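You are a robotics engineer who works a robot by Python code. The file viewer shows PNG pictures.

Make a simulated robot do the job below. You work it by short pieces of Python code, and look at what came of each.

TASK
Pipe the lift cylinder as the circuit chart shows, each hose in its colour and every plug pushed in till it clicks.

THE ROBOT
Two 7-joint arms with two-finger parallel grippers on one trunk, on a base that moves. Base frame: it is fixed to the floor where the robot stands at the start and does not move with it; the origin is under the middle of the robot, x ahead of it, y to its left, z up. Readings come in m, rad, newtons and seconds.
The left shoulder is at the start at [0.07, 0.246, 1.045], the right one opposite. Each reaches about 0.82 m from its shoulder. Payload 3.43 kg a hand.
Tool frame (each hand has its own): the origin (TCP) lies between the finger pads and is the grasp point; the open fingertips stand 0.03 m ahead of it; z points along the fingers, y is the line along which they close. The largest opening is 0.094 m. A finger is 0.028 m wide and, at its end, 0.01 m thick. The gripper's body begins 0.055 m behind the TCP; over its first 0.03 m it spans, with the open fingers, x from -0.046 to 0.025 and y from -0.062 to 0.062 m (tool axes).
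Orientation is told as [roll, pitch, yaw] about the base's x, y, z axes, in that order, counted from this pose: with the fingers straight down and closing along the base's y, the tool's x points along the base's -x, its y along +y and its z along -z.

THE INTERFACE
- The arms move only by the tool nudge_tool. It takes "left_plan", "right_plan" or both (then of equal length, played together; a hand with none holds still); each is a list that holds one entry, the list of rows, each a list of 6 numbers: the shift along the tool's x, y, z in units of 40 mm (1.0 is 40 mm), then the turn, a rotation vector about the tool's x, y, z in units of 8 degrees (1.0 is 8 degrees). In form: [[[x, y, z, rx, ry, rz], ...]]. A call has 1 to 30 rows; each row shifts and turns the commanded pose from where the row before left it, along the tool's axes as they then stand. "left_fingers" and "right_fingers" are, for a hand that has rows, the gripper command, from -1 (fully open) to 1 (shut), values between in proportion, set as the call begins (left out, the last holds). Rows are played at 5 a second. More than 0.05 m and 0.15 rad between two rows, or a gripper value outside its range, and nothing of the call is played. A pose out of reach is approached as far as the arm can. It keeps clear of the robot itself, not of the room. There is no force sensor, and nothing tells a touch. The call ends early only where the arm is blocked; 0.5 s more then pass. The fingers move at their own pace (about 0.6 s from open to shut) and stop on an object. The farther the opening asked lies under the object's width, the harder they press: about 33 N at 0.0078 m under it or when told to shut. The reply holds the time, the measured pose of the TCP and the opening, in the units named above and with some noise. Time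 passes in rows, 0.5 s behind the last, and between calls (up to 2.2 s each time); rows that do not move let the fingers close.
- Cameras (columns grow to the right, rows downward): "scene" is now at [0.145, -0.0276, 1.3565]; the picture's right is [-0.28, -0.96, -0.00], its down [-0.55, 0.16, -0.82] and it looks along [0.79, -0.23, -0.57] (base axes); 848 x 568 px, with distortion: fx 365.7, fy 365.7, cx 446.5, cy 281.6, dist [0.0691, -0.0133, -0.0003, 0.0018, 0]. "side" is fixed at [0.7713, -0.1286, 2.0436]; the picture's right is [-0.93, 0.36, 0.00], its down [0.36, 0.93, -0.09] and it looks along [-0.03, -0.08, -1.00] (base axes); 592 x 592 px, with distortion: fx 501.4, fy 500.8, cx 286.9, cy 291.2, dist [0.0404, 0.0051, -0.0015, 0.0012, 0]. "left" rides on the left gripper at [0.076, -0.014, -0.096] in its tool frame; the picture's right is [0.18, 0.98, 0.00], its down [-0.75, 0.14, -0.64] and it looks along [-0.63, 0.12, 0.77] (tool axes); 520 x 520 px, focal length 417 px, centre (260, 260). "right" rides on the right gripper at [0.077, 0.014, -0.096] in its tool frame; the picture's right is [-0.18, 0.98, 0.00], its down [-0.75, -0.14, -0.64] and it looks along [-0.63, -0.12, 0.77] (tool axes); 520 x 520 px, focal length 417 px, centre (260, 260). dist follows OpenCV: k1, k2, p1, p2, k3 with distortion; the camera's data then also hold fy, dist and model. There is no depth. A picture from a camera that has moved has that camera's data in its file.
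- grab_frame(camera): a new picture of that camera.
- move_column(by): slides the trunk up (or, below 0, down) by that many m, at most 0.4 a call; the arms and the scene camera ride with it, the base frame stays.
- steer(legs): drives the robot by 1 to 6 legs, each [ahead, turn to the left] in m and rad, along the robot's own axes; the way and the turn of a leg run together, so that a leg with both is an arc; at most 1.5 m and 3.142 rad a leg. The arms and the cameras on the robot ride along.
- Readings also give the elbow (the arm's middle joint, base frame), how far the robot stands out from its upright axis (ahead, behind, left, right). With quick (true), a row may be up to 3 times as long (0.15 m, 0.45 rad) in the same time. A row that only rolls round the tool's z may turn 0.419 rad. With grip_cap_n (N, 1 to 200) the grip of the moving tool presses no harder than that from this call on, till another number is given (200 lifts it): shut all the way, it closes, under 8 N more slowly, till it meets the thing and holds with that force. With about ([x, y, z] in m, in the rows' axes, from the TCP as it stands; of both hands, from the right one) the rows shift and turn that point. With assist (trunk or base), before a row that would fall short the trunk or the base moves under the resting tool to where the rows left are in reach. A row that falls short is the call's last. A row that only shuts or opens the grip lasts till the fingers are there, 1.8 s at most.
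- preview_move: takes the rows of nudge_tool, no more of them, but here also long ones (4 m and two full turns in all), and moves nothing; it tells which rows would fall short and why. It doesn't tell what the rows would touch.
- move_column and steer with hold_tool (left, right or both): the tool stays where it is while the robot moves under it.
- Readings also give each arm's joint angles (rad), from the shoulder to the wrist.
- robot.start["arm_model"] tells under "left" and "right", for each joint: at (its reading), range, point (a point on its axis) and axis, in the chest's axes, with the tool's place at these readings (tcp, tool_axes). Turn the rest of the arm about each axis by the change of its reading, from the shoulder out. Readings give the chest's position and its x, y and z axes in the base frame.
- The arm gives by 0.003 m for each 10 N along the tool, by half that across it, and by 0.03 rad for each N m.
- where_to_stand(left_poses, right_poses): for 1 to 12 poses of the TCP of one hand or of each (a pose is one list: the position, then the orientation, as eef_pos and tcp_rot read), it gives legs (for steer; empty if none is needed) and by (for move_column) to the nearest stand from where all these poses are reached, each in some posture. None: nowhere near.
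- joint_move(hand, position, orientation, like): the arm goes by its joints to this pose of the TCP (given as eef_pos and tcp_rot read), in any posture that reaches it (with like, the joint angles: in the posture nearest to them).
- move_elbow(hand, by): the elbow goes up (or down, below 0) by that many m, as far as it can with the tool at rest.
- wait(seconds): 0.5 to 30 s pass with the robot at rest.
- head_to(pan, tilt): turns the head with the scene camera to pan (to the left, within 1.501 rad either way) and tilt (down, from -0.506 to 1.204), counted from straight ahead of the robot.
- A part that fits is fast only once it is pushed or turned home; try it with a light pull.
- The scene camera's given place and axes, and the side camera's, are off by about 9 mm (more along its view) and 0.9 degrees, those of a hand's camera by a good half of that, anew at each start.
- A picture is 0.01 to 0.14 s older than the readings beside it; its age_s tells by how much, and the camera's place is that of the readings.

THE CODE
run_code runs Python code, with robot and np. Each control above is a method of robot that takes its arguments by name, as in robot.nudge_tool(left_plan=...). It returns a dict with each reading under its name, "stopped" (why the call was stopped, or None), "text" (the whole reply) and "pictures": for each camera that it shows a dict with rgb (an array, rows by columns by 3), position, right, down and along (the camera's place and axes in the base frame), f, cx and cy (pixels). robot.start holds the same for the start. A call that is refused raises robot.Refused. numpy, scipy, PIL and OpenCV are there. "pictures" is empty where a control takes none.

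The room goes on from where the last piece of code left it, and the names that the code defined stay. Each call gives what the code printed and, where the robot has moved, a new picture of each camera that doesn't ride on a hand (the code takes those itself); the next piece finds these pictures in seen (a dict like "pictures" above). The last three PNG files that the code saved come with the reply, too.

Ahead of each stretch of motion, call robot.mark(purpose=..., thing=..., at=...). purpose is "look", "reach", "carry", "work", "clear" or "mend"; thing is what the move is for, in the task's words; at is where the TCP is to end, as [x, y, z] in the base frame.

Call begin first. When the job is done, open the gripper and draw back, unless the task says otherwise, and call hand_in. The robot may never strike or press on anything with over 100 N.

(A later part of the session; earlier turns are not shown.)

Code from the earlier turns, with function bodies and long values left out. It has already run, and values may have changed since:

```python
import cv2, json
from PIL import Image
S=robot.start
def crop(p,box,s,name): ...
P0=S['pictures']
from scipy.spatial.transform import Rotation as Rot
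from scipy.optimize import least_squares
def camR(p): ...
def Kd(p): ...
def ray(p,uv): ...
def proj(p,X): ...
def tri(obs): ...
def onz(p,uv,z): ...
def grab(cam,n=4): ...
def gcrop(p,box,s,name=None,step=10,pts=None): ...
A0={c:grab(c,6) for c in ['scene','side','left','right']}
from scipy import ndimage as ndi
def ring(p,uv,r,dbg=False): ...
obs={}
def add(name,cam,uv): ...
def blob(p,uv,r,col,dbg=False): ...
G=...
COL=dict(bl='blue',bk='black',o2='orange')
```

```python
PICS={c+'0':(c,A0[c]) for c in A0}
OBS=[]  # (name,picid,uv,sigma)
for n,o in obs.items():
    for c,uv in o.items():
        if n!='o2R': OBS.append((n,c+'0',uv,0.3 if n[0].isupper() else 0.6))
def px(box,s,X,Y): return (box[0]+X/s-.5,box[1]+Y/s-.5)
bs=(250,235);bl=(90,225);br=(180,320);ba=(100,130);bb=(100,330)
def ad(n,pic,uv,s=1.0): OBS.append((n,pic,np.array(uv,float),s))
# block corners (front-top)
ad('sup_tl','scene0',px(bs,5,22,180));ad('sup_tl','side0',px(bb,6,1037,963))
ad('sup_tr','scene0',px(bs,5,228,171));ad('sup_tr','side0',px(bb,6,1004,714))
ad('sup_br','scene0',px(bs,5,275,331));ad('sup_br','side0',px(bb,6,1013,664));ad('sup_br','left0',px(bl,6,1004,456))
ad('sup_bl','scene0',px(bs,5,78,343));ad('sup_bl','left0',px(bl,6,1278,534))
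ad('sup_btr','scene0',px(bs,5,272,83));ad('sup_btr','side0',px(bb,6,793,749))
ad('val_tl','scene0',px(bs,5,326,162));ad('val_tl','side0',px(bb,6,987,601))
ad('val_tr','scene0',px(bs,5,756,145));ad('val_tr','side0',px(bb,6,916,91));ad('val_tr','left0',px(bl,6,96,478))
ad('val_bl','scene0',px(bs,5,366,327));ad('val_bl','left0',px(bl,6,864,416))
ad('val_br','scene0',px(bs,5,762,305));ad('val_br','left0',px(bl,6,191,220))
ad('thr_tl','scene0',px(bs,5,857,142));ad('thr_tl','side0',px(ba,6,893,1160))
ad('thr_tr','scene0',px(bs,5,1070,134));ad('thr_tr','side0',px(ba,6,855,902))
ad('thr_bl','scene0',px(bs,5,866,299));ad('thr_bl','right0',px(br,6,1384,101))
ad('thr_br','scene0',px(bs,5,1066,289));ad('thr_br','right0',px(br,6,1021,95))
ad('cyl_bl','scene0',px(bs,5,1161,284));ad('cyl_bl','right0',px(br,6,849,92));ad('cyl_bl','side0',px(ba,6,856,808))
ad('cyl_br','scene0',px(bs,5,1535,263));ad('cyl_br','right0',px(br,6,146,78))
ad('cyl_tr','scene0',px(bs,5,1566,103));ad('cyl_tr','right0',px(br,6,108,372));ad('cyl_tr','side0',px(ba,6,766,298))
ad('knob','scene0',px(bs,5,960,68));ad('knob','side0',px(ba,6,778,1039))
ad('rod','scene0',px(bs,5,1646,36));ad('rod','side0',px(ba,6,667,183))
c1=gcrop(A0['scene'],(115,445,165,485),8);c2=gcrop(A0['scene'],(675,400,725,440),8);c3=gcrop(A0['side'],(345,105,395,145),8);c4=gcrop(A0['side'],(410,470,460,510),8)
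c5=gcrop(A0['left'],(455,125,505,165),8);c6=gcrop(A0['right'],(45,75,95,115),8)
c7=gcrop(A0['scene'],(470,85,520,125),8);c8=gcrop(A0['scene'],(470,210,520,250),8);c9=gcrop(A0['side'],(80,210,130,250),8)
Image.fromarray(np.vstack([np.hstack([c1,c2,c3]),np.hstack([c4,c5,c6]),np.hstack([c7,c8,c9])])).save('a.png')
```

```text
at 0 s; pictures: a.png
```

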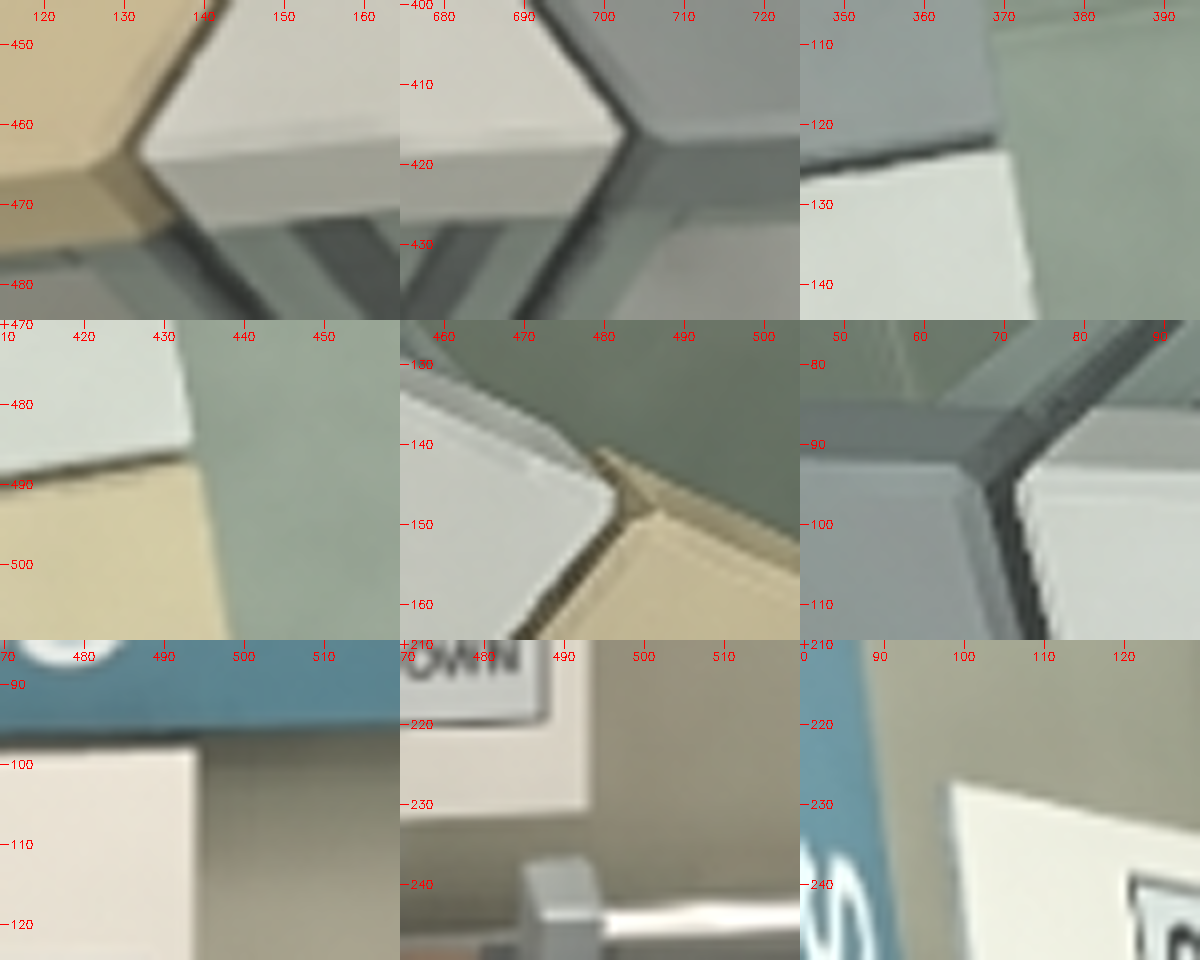

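```python
ad('tabL','scene0',(131.5,464.8));ad('tabL','side0',(433.6,484.7));ad('tabL','left0',(482,146))
ad('tabR','scene0',(703,417));ad('tabR','side0',(370.4,123));ad('tabR','right0',(71,93))
ad('ch_tr','scene0',(494.3,98));ad('ch_tr','side0',(98.5,227.2))
ad('ch_br','scene0',(493,230.5));ad('ch_br','side0',px(ba,6,551,707))
ad('ch_bl','scene0',px((230,80),3.5,327,553));ad('ch_bl','side0',px(bb,6,712,644))
CAMS=['scene','side','left','right']
CORR={c:np.zeros(6) for c in CAMS}
def corrected(cam,p,c=None):
    c=CORR[cam] if c is None else c
    R=camR(p); q=dict(p); q['position']=np.array(p['position'])+R@c[:3]
    R2=R@Rot.from_rotvec(c[3:]).as_matrix(); q['right'],q['down'],q['along']=R2.T; return q
SIG={'scene':[.006,.006,.009,.01,.01,.01],'side':[.006,.006,.012,.01,.01,.01],'left':[.003,.003,.005,.0055,.0055,.0055],'right':[.003,.003,.005,.0055,.0055,.0055]}
def fproj(p,X):
    Xc=(X-p['position'])@camR(p); x=Xc[:,0]/Xc[:,2];y=Xc[:,1]/Xc[:,2]
    d=p.get('dist',np.zeros(5)); r2=x*x+y*y; k=1+d[0]*r2+d[1]*r2*r2
    xd=x*k+2*d[2]*x*y+d[3]*(r2+2*x*x); yd=y*k+d[2]*(r2+2*y*y)+2*d[3]*x*y
    return np.c_[p['f']*xd+p['cx'],p.get('fy',p['f'])*yd+p['cy']]
PT={}
def extra0(X):
    r=[]
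    def same(ns,s):
        ns=[n for n in ns if n in X]; z=np.array([X[n][2] for n in ns]); r.extend((z-z.mean())/s)
    same(['blL','blR','orL','orR','bkL','bkR'],.0005)
    same(['P','R','A','B'],.0002);same(['IN','OUT'],.0002);same(['UP','TEST','DOWN'],.0002)
    same(['sup_br','sup_bl','val_bl','val_br','thr_bl','thr_br','cyl_bl','cyl_br'],.001); same(['tabL','tabR'],.001)
    same(['ch_br','ch_bl'],.001)
    return np.array(r)
def BA(extra=extra0,verbose=True):
    names=sorted({o[0] for o in OBS}); 
    for n in names:
        if n not in PT: PT[n]=tri([(corrected(*PICS[o[1]]),o[2]) for o in OBS if o[0]==n])[0]
    idx={n:i for i,n in enumerate(names)}
    by={}
    for o in OBS: by.setdefault(o[1],[]).append(o)
    by={k:(np.array([idx[o[0]] for o in v]),np.array([o[2] for o in v]),np.array([o[3] for o in v])) for k,v in by.items()}
    pk=list(by); 
    def res(x,split=False):
        C=x[:24].reshape(4,6); D=x[24:24+6*len(pk)].reshape(-1,6); X=x[24+6*len(pk):].reshape(-1,3); r=[]; out={}
        for j,k in enumerate(pk):
            ii,uv,s=by[k]; cam,p=PICS[k]
            e=fproj(corrected(cam,p,C[CAMS.index(cam)]+D[j]),X[ii])-uv; out[k]=e; r.append((e/s[:,None]).ravel())
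            r.append(D[j]/(np.array([.0003]*3+[.001]*3) if cam!='side' else 1e-5))
        if split: return out
        for i,c in enumerate(CAMS): r.append(C[i]/np.array(SIG[c]))
        r.append(extra({n:X[i] for n,i in idx.items()}))
        return np.concatenate(r)
    x0=np.r_[np.concatenate([CORR[c] for c in CAMS]),np.zeros(6*len(pk)),np.concatenate([PT[n] for n in names])]
    sol=least_squares(res,x0,loss='soft_l1',f_scale=2.5,x_scale=1e-3)
    for i,c in enumerate(CAMS): CORR[c]=sol.x[6*i:6*i+6]
    X=sol.x[24+6*len(pk):].reshape(-1,3)
    for n,i in idx.items(): PT[n]=X[i]
    cov=np.linalg.pinv(sol.jac.T@sol.jac); sd=np.sqrt(np.diag(cov))
    if verbose:
        for i,c in enumerate(CAMS): print(c,CORR[c],sd[6*i:6*i+6])
        out=res(sol.x,True)
        for k in pk:
            e=np.linalg.norm(out[k],axis=1); j=e.argmax(); print(k,'rms %.2f max %.2f'%(np.sqrt((e**2).mean()),e.max()),names[by[k][0][j]])
    return {n:sd[24+6*len(pk):].reshape(-1,3)[i] for n,i in idx.items()}
SD=BA()
for n in PT: print(n,PT[n],SD[n])
```

```text
scene [-0.     -0.0044 -0.0078 -0.0061  0.0123  0.0104] [0.0034 0.0037 0.0038 0.0047 0.0043 0.0031]
side [ 0.0015  0.0009  0.0039 -0.0031  0.0072 -0.0077] [0.0053 0.0043 0.0081 0.0036 0.0052 0.0042]
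left [-0.0009  0.0023  0.0015 -0.0066  0.0003 -0.0006] [0.0026 0.0027 0.0034 0.0048 0.0043 0.0038]
right [-0.0002 -0.003   0.0011  0.0044  0.0002 -0.0047] [0.0027 0.0028 0.0035 0.0046 0.0043 0.0038]
scene0 rms 0.37 max 1.67 val_tr
left0 rms 0.31 max 0.97 val_tr
right0 rms 0.19 max 0.45 cyl_tr
side0 rms 0.28 max 0.71 tabL
A [ 0.856  -0.0581  0.8795] [0.0074 0.0032 0.0067]
B [ 0.8469 -0.1004  0.8795] [0.0073 0.0031 0.0067]
DOWN [ 0.7716 -0.4735  0.8769] [0.0063 0.0047 0.0063]
IN [ 0.8284 -0.2021  0.8776] [0.0067 0.003  0.0063]
OUT [ 0.8186 -0.2487  0.8776] [0.0066 0.0032 0.0063]
P [0.8743 0.0266 0.8795] [0.0076 0.0035 0.0067]
R [ 0.8651 -0.0159  0.8795] [0.0075 0.0033 0.0067]
S [0.8993 0.1366 0.8781] [0.0092 0.0046 0.0075]
TEST [ 0.7851 -0.4097  0.8769] [0.0063 0.0041 0.0063]
UP [ 0.7989 -0.3457  0.8769] [0.0064 0.0037 0.0063]
bkL [0.5401 0.0017 0.8359] [0.0039 0.003  0.0061]
bkR [ 0.453  -0.4101  0.836 ] [0.0036 0.0037 0.0061]
blL [0.7893 0.1354 0.8361] [0.0059 0.0042 0.0061]
blR [ 0.5699 -0.5066  0.8361] [0.0043 0.0047 0.0061]
ch_bl [0.9773 0.0286 0.944 ] [0.0075 0.004  0.0059]
ch_br [ 0.8915 -0.3762  0.944 ] [0.0067 0.0042 0.0059]
ch_tr [ 0.9913 -0.3981  1.2212] [0.007  0.0042 0.0045]
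cyl_bl [ 0.8035 -0.3187  0.8305] [0.0062 0.0037 0.0066]
cyl_br [ 0.7656 -0.5008  0.8304] [0.0065 0.0052 0.0067]
cyl_tr [ 0.7648 -0.4997  0.9215] [0.0058 0.0048 0.0058]
knob [ 0.8567 -0.2326  0.9374] [0.0064 0.0034 0.0062]
orL [0.7087 0.2013 0.836 ] [0.0053 0.0046 0.0061]
orR [ 0.5945 -0.2441  0.8361] [0.0043 0.0029 0.0061]
rod [ 0.7837 -0.5475  0.9404] [0.006  0.0054 0.0063]
sup_bl [0.9079 0.1785 0.8304] [0.0078 0.005  0.0067]
sup_br [0.8911 0.0941 0.8304] [0.007  0.0042 0.0066]
sup_btr [0.9673 0.077  0.9202] [0.0075 0.0043 0.0064]
sup_tl [0.9113 0.1785 0.9197] [0.0071 0.0049 0.0062]
sup_tr [0.8915 0.0936 0.9206] [0.0068 0.0042 0.0062]
tabL [0.5663 0.3254 0.8259] [0.0046 0.0059 0.0066]
tabR [ 0.3828 -0.5381  0.826 ] [0.0036 0.0052 0.0066]
thr_bl [ 0.8335 -0.1781  0.8303] [0.0069 0.0034 0.0067]
thr_br [ 0.8135 -0.2733  0.8303] [0.0068 0.0036 0.0067]
thr_tl [ 0.8338 -0.1768  0.9207] [0.0062 0.0033 0.0063]
thr_tr [ 0.8134 -0.2723  0.9196] [0.0061 0.0035 0.0063]
val_bl [0.8821 0.0532 0.8304] [0.0074 0.004  0.0067]
val_br [ 0.8437 -0.1283  0.8304] [0.0068 0.0033 0.0067]
val_tl [0.883  0.0529 0.923 ] [0.0067 0.0039 0.0062]
val_tr [ 0.8432 -0.1282  0.9219] [0.0063 0.0031 0.0059]
at 0 s; pictures: none, as the robot has not moved
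```

```python
def CP(k): return corrected(*PICS[k])
d=PT['tabL']-PT['tabR']; TH=-np.arctan2(d[0],d[1]); print(np.degrees(TH))
d=PT['S']-PT['DOWN']; print(np.degrees(-np.arctan2(d[0],d[1])))
RB=Rot.from_euler('z',TH).as_matrix()
def b2w(p): return RB@np.array(p,float)
def w2b(p): return RB.T@np.array(p,float)
for n in PT: print(n,w2b(PT[n]))
sd=CP('side0'); sc=CP('scene0')
print('o2R',w2b(onz(sd,obs['o2R']['side'],.836)))
for nm,xy in dict(tip=(272,228),b0=(274,257),b1=(280,320),h1=(285,350),h2=(315,500),h3=(347,655),backcorner=(237,166),backedge=(272,640),post=(255,235)).items():
    print(nm,w2b(onz(sd,px(ba,6,*xy),.834)))
for nm,xy in dict(o2Ltip=(768,83),o2Lb=(752,80),h=(830,84),h2=(1120,76),postL=(1068,122),postR=(1092,120),back=(830,92)).items():
    print(nm,w2b(onz(sc,px(bs,5,*xy),.834)))
for nm,xy in dict(cylbackL=(688,800),cylbackR=(614,318)).items(): print(nm,w2b(onz(sd,px(ba,6,*xy),.921)))
for nm,xy in dict(cap1=(640,312),cap2=(795,750)).items(): print(nm,w2b(onz(sd,px(ba,6,*xy),.955)))
gcrop(A0['scene'],(380,215,480,275),12,'a.png',10)
gcrop(A0['scene'],(520,40,680,300),4,'b.png',20)
gcrop(A0['side'],(20,10,260,250),5,'c.png',20)
```

```text
-11.99959410852942
-11.82412987256711
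A [0.8493 0.1211 0.8795]
B [0.8492 0.0778 0.8795]
DOWN [ 0.8532 -0.3028  0.8769]
IN [ 0.8523 -0.0255  0.8776]
OUT [ 0.8524 -0.073   0.8776]
P [0.8496 0.2078 0.8795]
R [0.8495 0.1643 0.8795]
S [0.8513 0.3206 0.8781]
TEST [ 0.8531 -0.2375  0.8769]
UP [ 0.8533 -0.172   0.8769]
bkL [0.528  0.114  0.8359]
bkR [ 0.5283 -0.3069  0.836 ]
blL [0.7439 0.2965 0.8361]
blR [ 0.6628 -0.377   0.8361]
ch_bl [0.95   0.2312 0.944 ]
ch_br [ 0.9503 -0.1827  0.944 ]
ch_tr [ 1.0524 -0.1833  1.2212]
cyl_bl [ 0.8522 -0.1447  0.8305]
cyl_br [ 0.853  -0.3307  0.8304]
cyl_tr [ 0.8519 -0.3298  0.9215]
knob [ 0.8864 -0.0494  0.9374]
orL [0.6514 0.3442 0.836 ]
orR [ 0.6322 -0.1152  0.8361]
rod [ 0.8804 -0.3726  0.9404]
sup_bl [0.8509 0.3634 0.8304]
sup_br [0.852  0.2773 0.8304]
sup_btr [0.9301 0.2764 0.9202]
sup_tl [0.8543 0.3641 0.9197]
sup_tr [0.8526 0.2769 0.9206]
tabL [0.4863 0.436  0.8259]
tabR [ 0.4863 -0.4468  0.826 ]
thr_bl [ 0.8524 -0.0009  0.8303]
thr_br [ 0.8525 -0.0982  0.8303]
thr_tl [0.8523 0.0004 0.9207]
thr_tr [ 0.8523 -0.0972  0.9196]
val_bl [0.8518 0.2354 0.8304]
val_br [0.852  0.0499 0.8304]
val_tl [0.8527 0.2353 0.923 ]
val_tr [0.8514 0.0499 0.9219]
o2R [ 1.0525 -0.3904  0.836 ]
tip [ 1.0516 -0.4166  0.834 ]
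b0 [ 1.0525 -0.4046  0.834 ]
b1 [ 1.0536 -0.3784  0.834 ]
h1 [ 1.0533 -0.3658  0.834 ]
h2 [ 1.0497 -0.3027  0.834 ]
h3 [ 1.0455 -0.2378  0.834 ]
backcorner [ 1.0621 -0.4442  0.834 ]
backedge [ 1.0745 -0.2484  0.834 ]
post [ 1.0588 -0.4148  0.834 ]
o2Ltip [1.0589 0.0489 0.834 ]
o2Lb [1.0631 0.058  0.834 ]
h [1.0546 0.0135 0.834 ]
h2 [ 1.0486 -0.153   0.834 ]
postL [ 1.0012 -0.1169  0.834 ]
postR [ 1.0021 -0.1304  0.834 ]
back [1.0456 0.0137 0.834 ]
cylbackL [ 0.9082 -0.1446  0.921 ]
cylbackR [ 0.9095 -0.3308  0.921 ]
cap1 [ 0.8958 -0.3205  0.955 ]
cap2 [ 0.8633 -0.1514  0.955 ]
at 0 s; pictures: a.png, b.png, c.png
```

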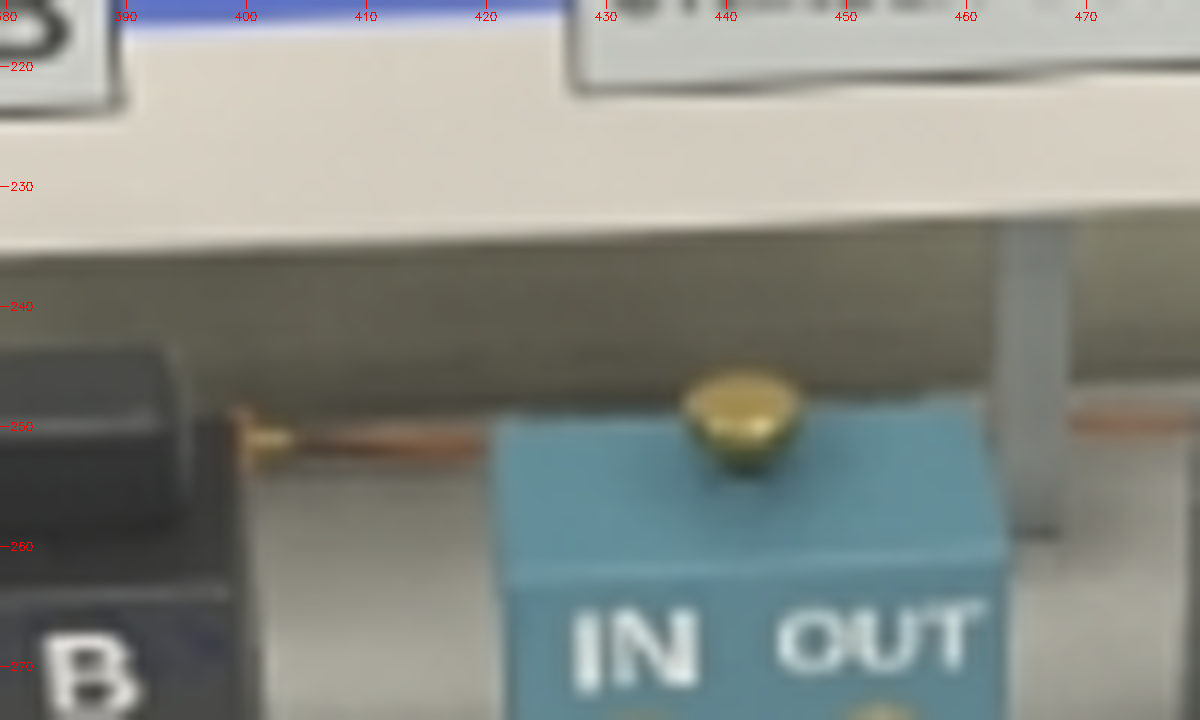

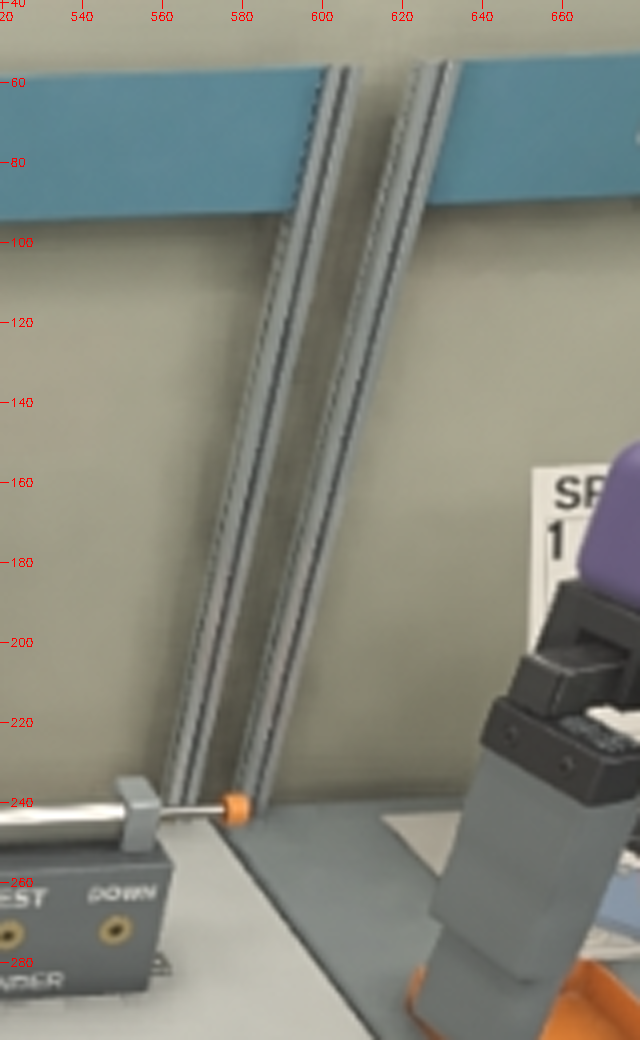

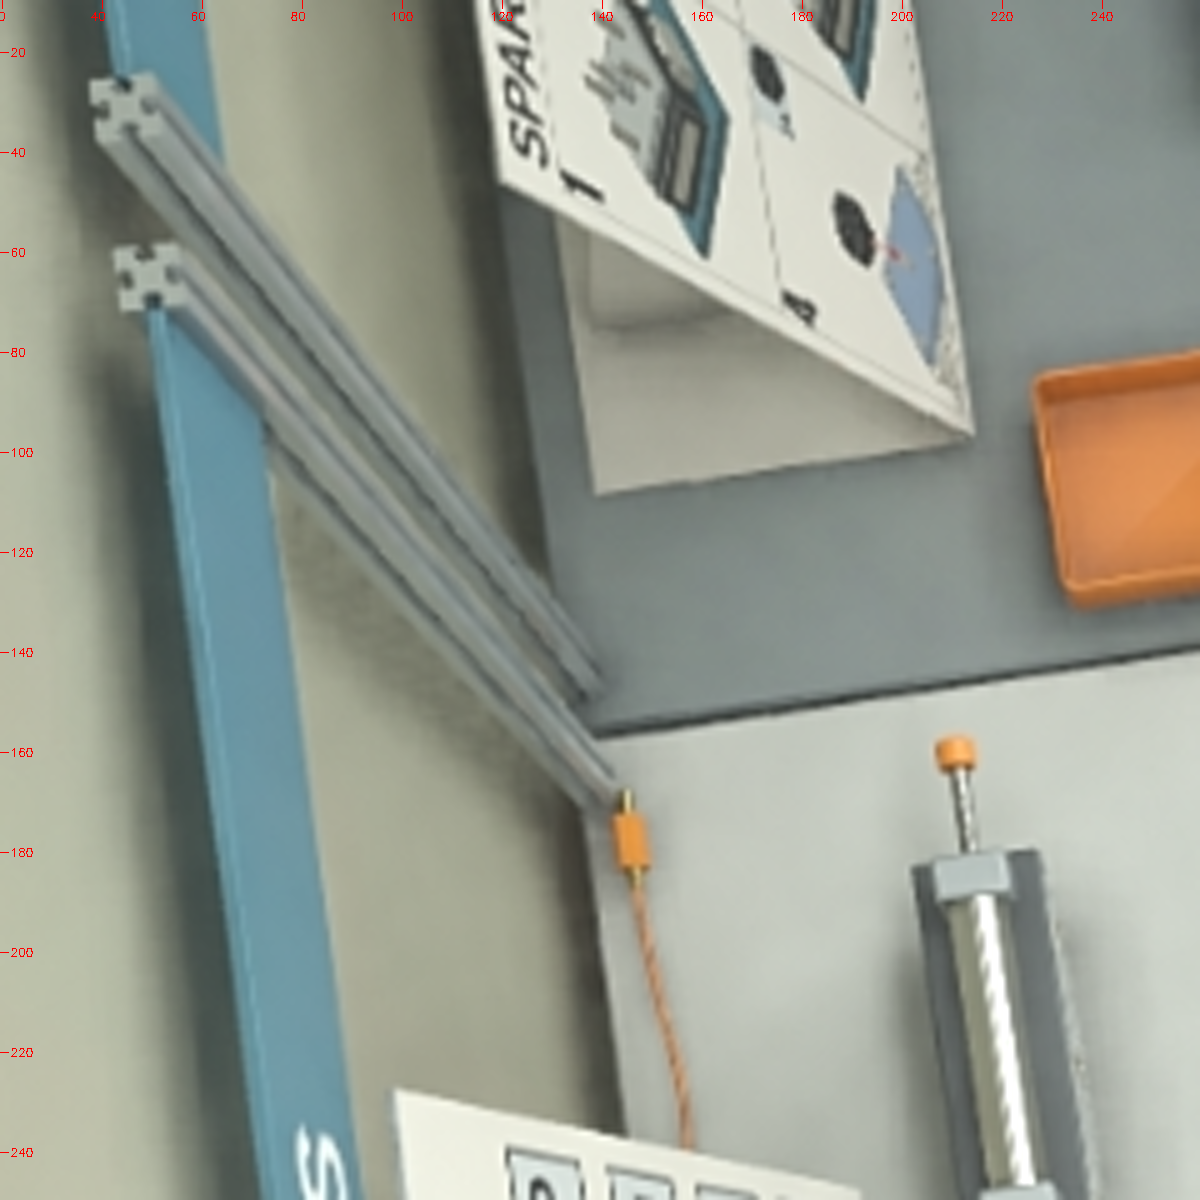

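```python
gcrop(A0['scene'],(100,400,848,568),2.4,'a.png',40)
gcrop(A0['side'],(370,0,592,440),3,'b.png',20)
c1=gcrop(A0['right'],(175,120,245,160),12);c2=gcrop(A0['left'],(200,58,270,98),12);c3=gcrop(A0['right'],(125,220,195,260),12);c4=gcrop(A0['right'],(335,203,405,243),12)
Image.fromarray(np.vstack([np.hstack([c1,c2]),np.hstack([c3,c4])])).save('c.png')
for z in (0,0.1,0.2,0.3):
    print(z,[w2b(onz(sd,uv,z))[:2] for uv in [(413,283),(437,240),(485,220),(430,335),(470,357)]])
for z in (0,.1,.15,.2,.25,.3):
    print(z,[w2b(onz(sc,uv,z))[:2] for uv in [(295,490),(565,478),(268,545),(605,528)]])
```

```text
0 [array([ 0.2238, -0.0864]), array([ 0.0962, -0.2463]), array([-0.1116, -0.2976]), array([0.193 , 0.1326]), array([0.0509, 0.2438])]
0.1 [array([ 0.251 , -0.0804]), array([ 0.1298, -0.2325]), array([-0.0679, -0.2813]), array([0.2218, 0.1279]), array([0.0866, 0.2336])]
0.2 [array([ 0.2783, -0.0744]), array([ 0.1633, -0.2187]), array([-0.0242, -0.265 ]), array([0.2506, 0.1231]), array([0.1223, 0.2233])]
0.3 [array([ 0.3055, -0.0685]), array([ 0.1968, -0.2049]), array([ 0.0195, -0.2486]), array([0.2793, 0.1183]), array([0.1581, 0.2131])]
0 [array([0.8515, 0.4819]), array([ 0.8065, -0.4828]), array([0.6936, 0.5225]), array([ 0.6456, -0.554 ])]
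0.1 [array([0.7996, 0.4468]), array([ 0.758 , -0.4472]), array([0.6533, 0.4845]), array([ 0.6088, -0.5131])]
0.15 [array([0.7737, 0.4293]), array([ 0.7337, -0.4294]), array([0.6332, 0.4654]), array([ 0.5904, -0.4927])]
0.2 [array([0.7477, 0.4118]), array([ 0.7094, -0.4116]), array([0.613 , 0.4464]), array([ 0.5721, -0.4723])]
0.25 [array([0.7218, 0.3942]), array([ 0.6851, -0.3937]), array([0.5929, 0.4274]), array([ 0.5537, -0.4518])]
0.3 [array([0.6959, 0.3767]), array([ 0.6608, -0.3759]), array([0.5727, 0.4084]), array([ 0.5353, -0.4314])]
at 0 s; pictures: a.png, b.png, c.png
```

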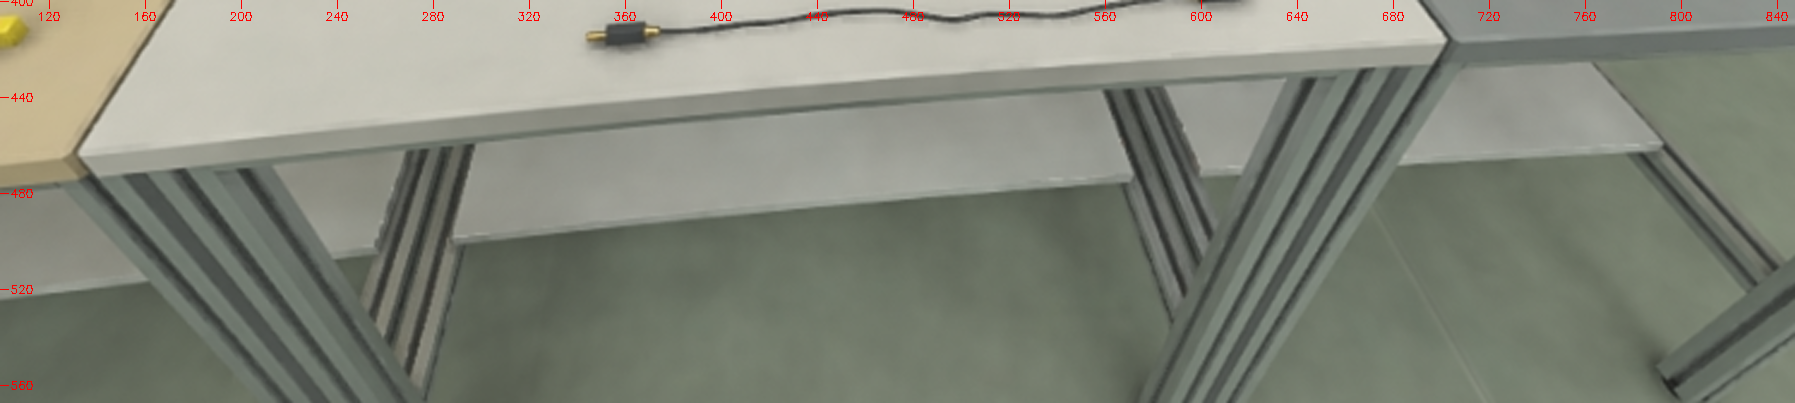

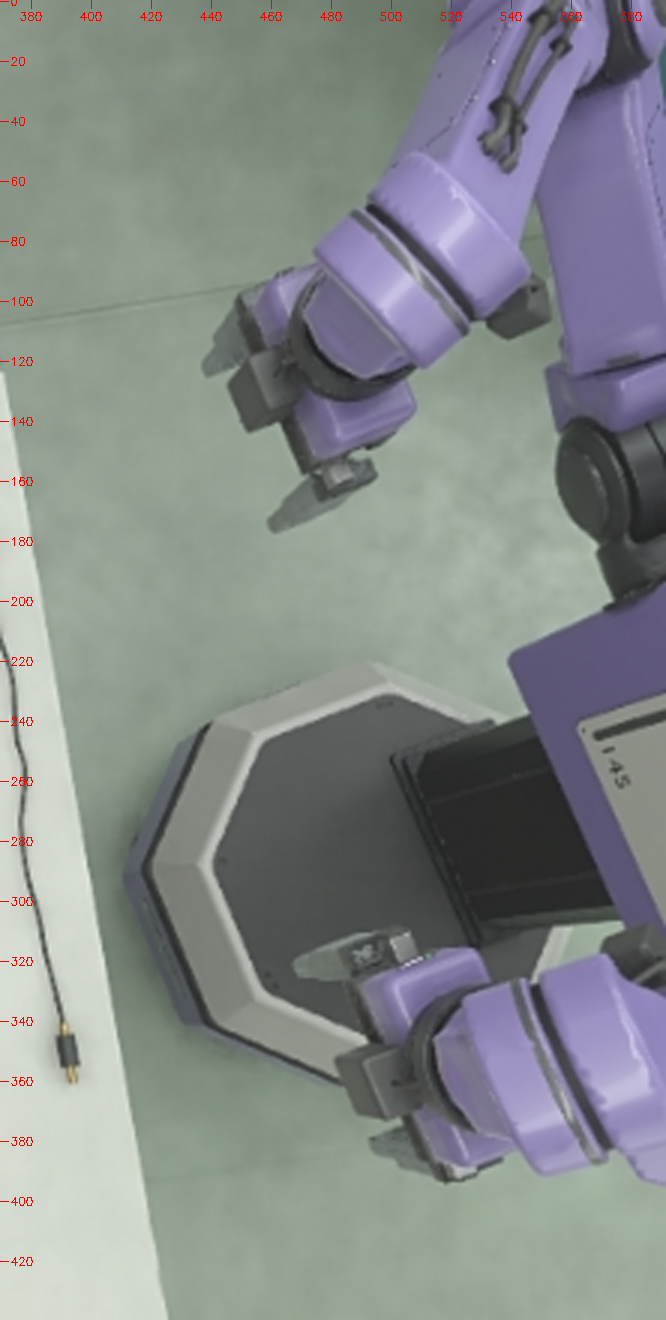

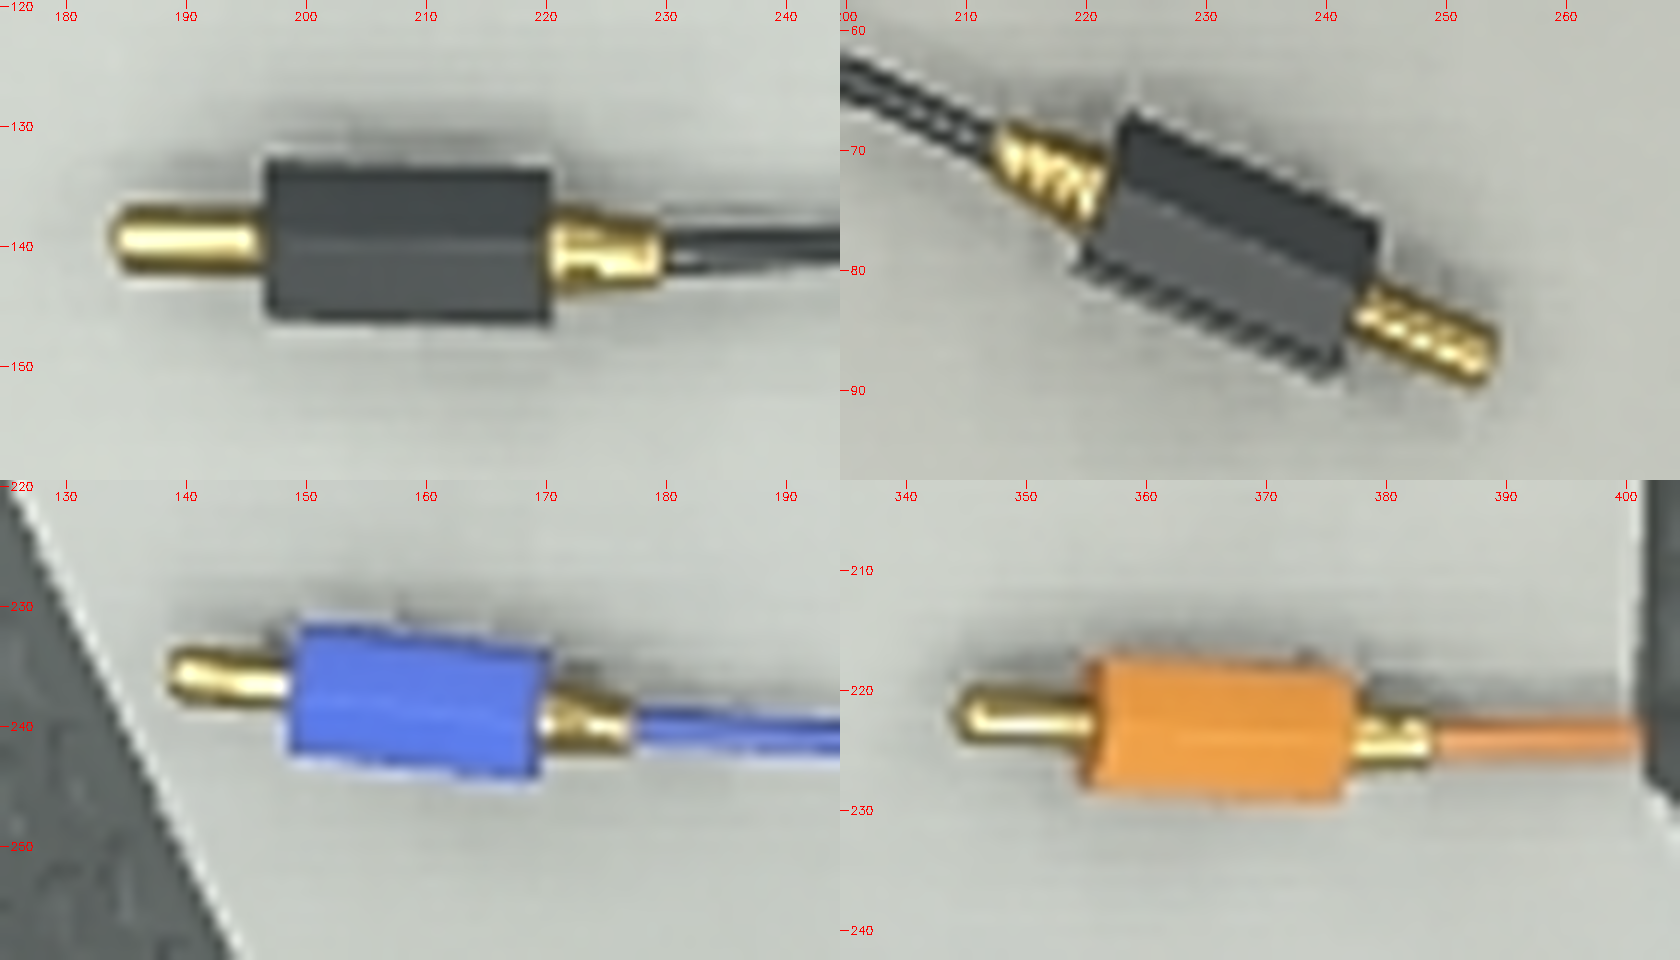

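```python
AM=S['arm_model']
def rv(a,t):
    K=np.array([[0,-a[2],a[1]],[a[2],0,-a[0]],[-a[1],a[0],0]]); return np.eye(3)+np.sin(t)*K+(1-np.cos(t))*K@K
MD={}
for h in AM:
    m=AM[h]; ax=np.array(m['axis']); ax/=np.linalg.norm(ax,axis=1)[:,None]
    T=np.array(m['tool_axes']).T; u_,_,v_=np.linalg.svd(T)
    MD[h]=dict(q0=np.array(m['at']),rng=np.array(m['range']),p=np.array(m['point']),a=ax,tcp=np.array(m['tcp']),T=u_@v_)
def fk(h,q):
    m=MD[h];R=np.eye(3);t=np.zeros(3);ps=[];as_=[]
    for i in range(7):
        ps.append(R@m['p'][i]+t);as_.append(R@m['a'][i])
        Ri=rv(m['a'][i],q[i]-m['q0'][i]); t=t+R@(m['p'][i]-Ri@m['p'][i]); R=R@Ri
    return R@m['tcp']+t,R@m['T'],np.array(ps),np.array(as_)
R0=np.diag([-1.,1,-1])
def rpy2R(r): return Rot.from_euler('xyz',r).as_matrix()@R0
def R2rpy(R): return Rot.from_matrix(R@R0.T).as_euler('xyz')
def ik(h,p,R,q,it=60,cen=0.03):
    m=MD[h];q=q.copy();lo,hi=m['rng'].T; mid=(lo+hi)/2; half=(hi-lo)/2
    for k in range(it):
        x,T,ps,a=fk(h,q); e=np.r_[p-x,0.3*Rot.from_matrix(R@T.T).as_rotvec()]
        if k>=it-1 or (np.linalg.norm(e)<2e-4 and k>3): break
        J=np.vstack([np.cross(a,x-ps).T,0.3*a.T]); Ji=J.T@np.linalg.inv(J@J.T+2e-4*np.eye(6))
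        s=(q-mid)/half; g=-cen*10*s**7
        dq=Ji@e+(np.eye(7)-Ji@J)@g; n=np.abs(dq).max()
        if n>.3: dq*=.3/n
        q=np.clip(q+dq,lo+.02,hi-.02)
    return q,np.linalg.norm(e)
def Rb(yaw,pitch,roll=0):
    # bench-frame tool orientation: plug (tool -x at pitch 0) points along yaw; fingers lean forward by pitch; roll about plug axis
    return Rot.from_euler('z',yaw,degrees=True).as_matrix()@Rot.from_euler('x',roll,degrees=True).as_matrix()@Rot.from_euler('y',-pitch,degrees=True).as_matrix()@R0
def tochest(stand,p,R):
    u,v,hd,z=stand; Rz=Rot.from_euler('z',hd,degrees=True).as_matrix()
    return Rz.T@(np.array(p)-[u,v,z]),Rz.T@R
def track(h,stand,poses,q,n=8):
    out=[];x,T,_,_=fk(h,q)
    for p,R in poses:
        pc,Rc=tochest(stand,p,R); w=Rot.from_matrix(Rc@T.T).as_rotvec(); worst=0
        for s in np.linspace(0,1,n+1)[1:]:
            q,e=ik(h,x+(pc-x)*s,Rot.from_rotvec(w*s).as_matrix()@T,q,30); worst=max(worst,e)
        x,T=pc,Rc; ps=fk(h,q)[2]; Rz=Rot.from_euler('z',stand[2],degrees=True).as_matrix()
        out.append((q.copy(),e,worst,Rz@ps[3]+[stand[0],stand[1],stand[3]]))
    return out,q
PB={n:w2b(PT[n]) for n in PT}
def tcp_for(plug,R,off=np.array([-.002,0,.02])): return np.array(plug)-R@off
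for stand in [(0.2,0,0,1.2),(0.27,0,0,1.25),(0.2,0,0,1.1)]:
  print('stand',stand)
  for h,seq in dict(left=[('blL',90),('B',0),('orL',90),('A',0),('bkL',90),('S',0),('P',0)],right=[('blR',-90),('DOWN',0),('orR',-90),('IN',0),('bkR',-90),('P',0),('UP',0)]).items():
    poses=[]
    for n,y in seq:
        R=Rb(y,22); p=PB[n]-(np.array([.015,0,0]) if y==0 else 0); poses.append((tcp_for(p,R),R))
    out,_=track(h,stand,poses,MD[h]['q0'])
    for (n,y),o in zip(seq,out): print(h,n,np.round(o[0],2),'err %.3f worst %.3f'%(o[1],o[2]),np.round(o[3],2))
print([w2b(onz(sd,uv,.3)) for uv in [(500,251),(527,311)]])
gcrop(A0['scene'],(140,0,400,280),4,'a.png',20)
gcrop(A0['scene'],(600,90,848,320),4,'b.png',20)
```

```text
stand (0.2, 0, 0, 1.2)
left blL [ 2.02  0.01  0.09  1.47 -0.54 -0.84  2.45] err 0.000 worst 0.000 [0.54 0.25 1.3 ]
left B [ 1.91  0.09  0.63  1.33 -1.12 -0.75  1.34] err 0.000 worst 0.000 [0.55 0.25 1.27]
left orL [ 2.18 -0.01 -0.05  1.88 -0.76 -0.51  2.51] err 0.000 worst 0.000 [0.52 0.25 1.34]
left A [ 1.96  0.16  0.56  1.4  -1.13 -0.67  1.27] err 0.000 worst 0.000 [0.55 0.28 1.29]
left bkL [ 2.39 -0.38  0.45  2.06 -0.37 -0.56  2.91] err 0.065 worst 0.065 [0.47 0.13 1.37]
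left S [ 2.    0.62  0.48  1.45 -1.12 -0.61  0.8 ] err 0.000 worst 0.025 [0.5  0.4  1.28]
left P [ 2.    0.35  0.49  1.48 -1.17 -0.61  1.11] err 0.000 worst 0.000 [0.53 0.33 1.29]
right blR [ 2.06  0.72  0.39  1.82 -1.32 -1.17  2.87] err 0.000 worst 0.000 [ 0.48 -0.43  1.28]
right DOWN [ 1.88  0.71  0.72  1.45 -1.31 -0.77  0.94] err 0.000 worst 0.000 [ 0.5  -0.42  1.25]
right orR [ 2.17 -0.38  0.33  1.72 -0.43 -0.82  2.85] err 0.002 worst 0.002 [ 0.5  -0.13  1.33]
right IN [ 1.77  0.05  0.84  1.2  -1.22 -0.95  1.43] err 0.000 worst 0.000 [ 0.56 -0.24  1.24]
right bkR [ 2.27 -0.38 -0.07  2.31 -0.26 -0.05  2.15] err 0.026 worst 0.026 [ 0.49 -0.14  1.35]
right P [ 1.33 -0.38  1.46  0.35 -1.6  -1.4   1.44] err 0.153 worst 0.153 [ 0.52 -0.11  1.14]
right UP [ 0.21 -0.38  2.55  1.76  2.84 -1.73  0.4 ] err 0.321 worst 1.073 [ 0.35 -0.12  0.95]
stand (0.27, 0, 0, 1.25)
left blL [ 1.99 -0.08  0.02  1.68 -0.71 -0.57  2.6 ] err 0.000 worst 0.000 [0.62 0.22 1.34]
left B [ 1.94  0.05  0.53  1.59 -1.47 -0.61  1.74] err 0.000 worst 0.000 [0.62 0.25 1.33]
left orL [ 1.42  1.11  1.05  2.03 -1.67 -1.64  2.98] err 0.060 worst 0.060 [0.49 0.49 1.21]
left A [ 1.22  0.63  1.5   1.66 -1.86 -1.38  1.59] err 0.000 worst 0.017 [0.58 0.39 1.16]
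left bkL [ 2.39 -0.38  0.48  2.16 -0.25 -0.3   2.86] err 0.157 worst 0.224 [0.54 0.13 1.42]
left S [ 2.11  0.22 -0.04  1.7   0.25 -0.02 -0.46] err 0.000 worst 0.142 [0.6  0.31 1.37]
left P [ 2.11 -0.12  0.02  1.73  0.42  0.   -0.3 ] err 0.000 worst 0.000 [0.6  0.21 1.37]
right blR [ 1.52  1.14  0.95  1.98 -1.67 -1.54  2.98] err 0.025 worst 0.025 [ 0.48 -0.5   1.23]
right DOWN [ 1.43  1.02  1.25  1.7  -1.77 -1.01  1.17] err 0.000 worst 0.000 [ 0.51 -0.48  1.22]
right orR [ 2.13 -0.38  0.3   1.86 -0.48 -0.57  2.95] err 0.063 worst 0.108 [ 0.58 -0.13  1.37]
right IN [ 1.77  0.08  0.77  1.47 -1.5  -0.88  1.76] err 0.000 worst 0.034 [ 0.63 -0.25  1.29]
right bkR [ 0.06  1.19  2.23  2.38 -1.91 -2.1   2.98] err 0.125 worst 0.125 [ 0.37 -0.51  1.12]
right P [ 1.2  -0.38  1.49  0.59 -1.8  -1.43  1.63] err 0.084 worst 0.084 [ 0.58 -0.11  1.15]
right UP [ 1.38  0.73  1.3   1.68 -1.82 -1.2   1.51] err 0.000 worst 0.000 [ 0.57 -0.42  1.2 ]
stand (0.2, 0, 0, 1.1)
left blL [ 2.27  0.1   0.17  1.59 -0.51 -1.03  2.45] err 0.000 worst 0.000 [0.51 0.27 1.26]
left B [ 2.1   0.17  0.72  1.42 -0.97 -0.93  1.28] err 0.000 worst 0.000 [0.53 0.28 1.23]
left orL [ 2.49  0.1   0.    2.   -0.65 -0.74  2.43] err 0.000 worst 0.000 [0.47 0.28 1.31]
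left A [ 2.15  0.25  0.65  1.49 -0.96 -0.87  1.2 ] err 0.000 worst 0.000 [0.52 0.3  1.24]
left bkL [ 2.7  -0.37  0.6   2.19 -0.22 -0.8   2.84] err 0.000 worst 0.000 [0.4  0.13 1.33]
left S [ 2.22  0.69  0.52  1.53 -1.   -0.85  0.79] err 0.000 worst 0.000 [0.47 0.42 1.22]
left P [ 2.18  0.48  0.62  1.56 -1.04 -0.87  1.08] err 0.000 worst 0.000 [0.5  0.36 1.23]
right blR [ 2.45  0.54  0.16  1.94 -1.   -1.1   2.67] err 0.000 worst 0.000 [ 0.45 -0.39  1.27]
right DOWN [ 2.14  0.73  0.66  1.53 -1.1  -0.94  0.89] err 0.000 worst 0.000 [ 0.47 -0.43  1.2 ]
right orR [ 2.47 -0.31  0.43  1.85 -0.25 -0.98  2.75] err 0.000 worst 0.000 [ 0.46 -0.15  1.3 ]
right IN [ 1.98  0.1   0.87  1.29 -1.02 -1.07  1.38] err 0.000 worst 0.000 [ 0.54 -0.25  1.2 ]
right bkR [ 2.7  -0.23  0.03  2.46 -0.5  -0.39  2.36] err 0.000 worst 0.000 [ 0.42 -0.18  1.34]
right P [ 1.53 -0.38  1.5   0.43 -1.41 -1.56  1.48] err 0.124 worst 0.124 [ 0.53 -0.11  1.09]
right UP [ 1.67  0.66  1.36  1.52 -1.4  -1.39  1.33] err 0.000 worst 0.123 [ 0.52 -0.4   1.12]
[array([-0.0116, -0.1326,  0.3   ]), array([-0.0632,  0.0874,  0.3   ])]
at 0 s; pictures: a.png, b.png
```

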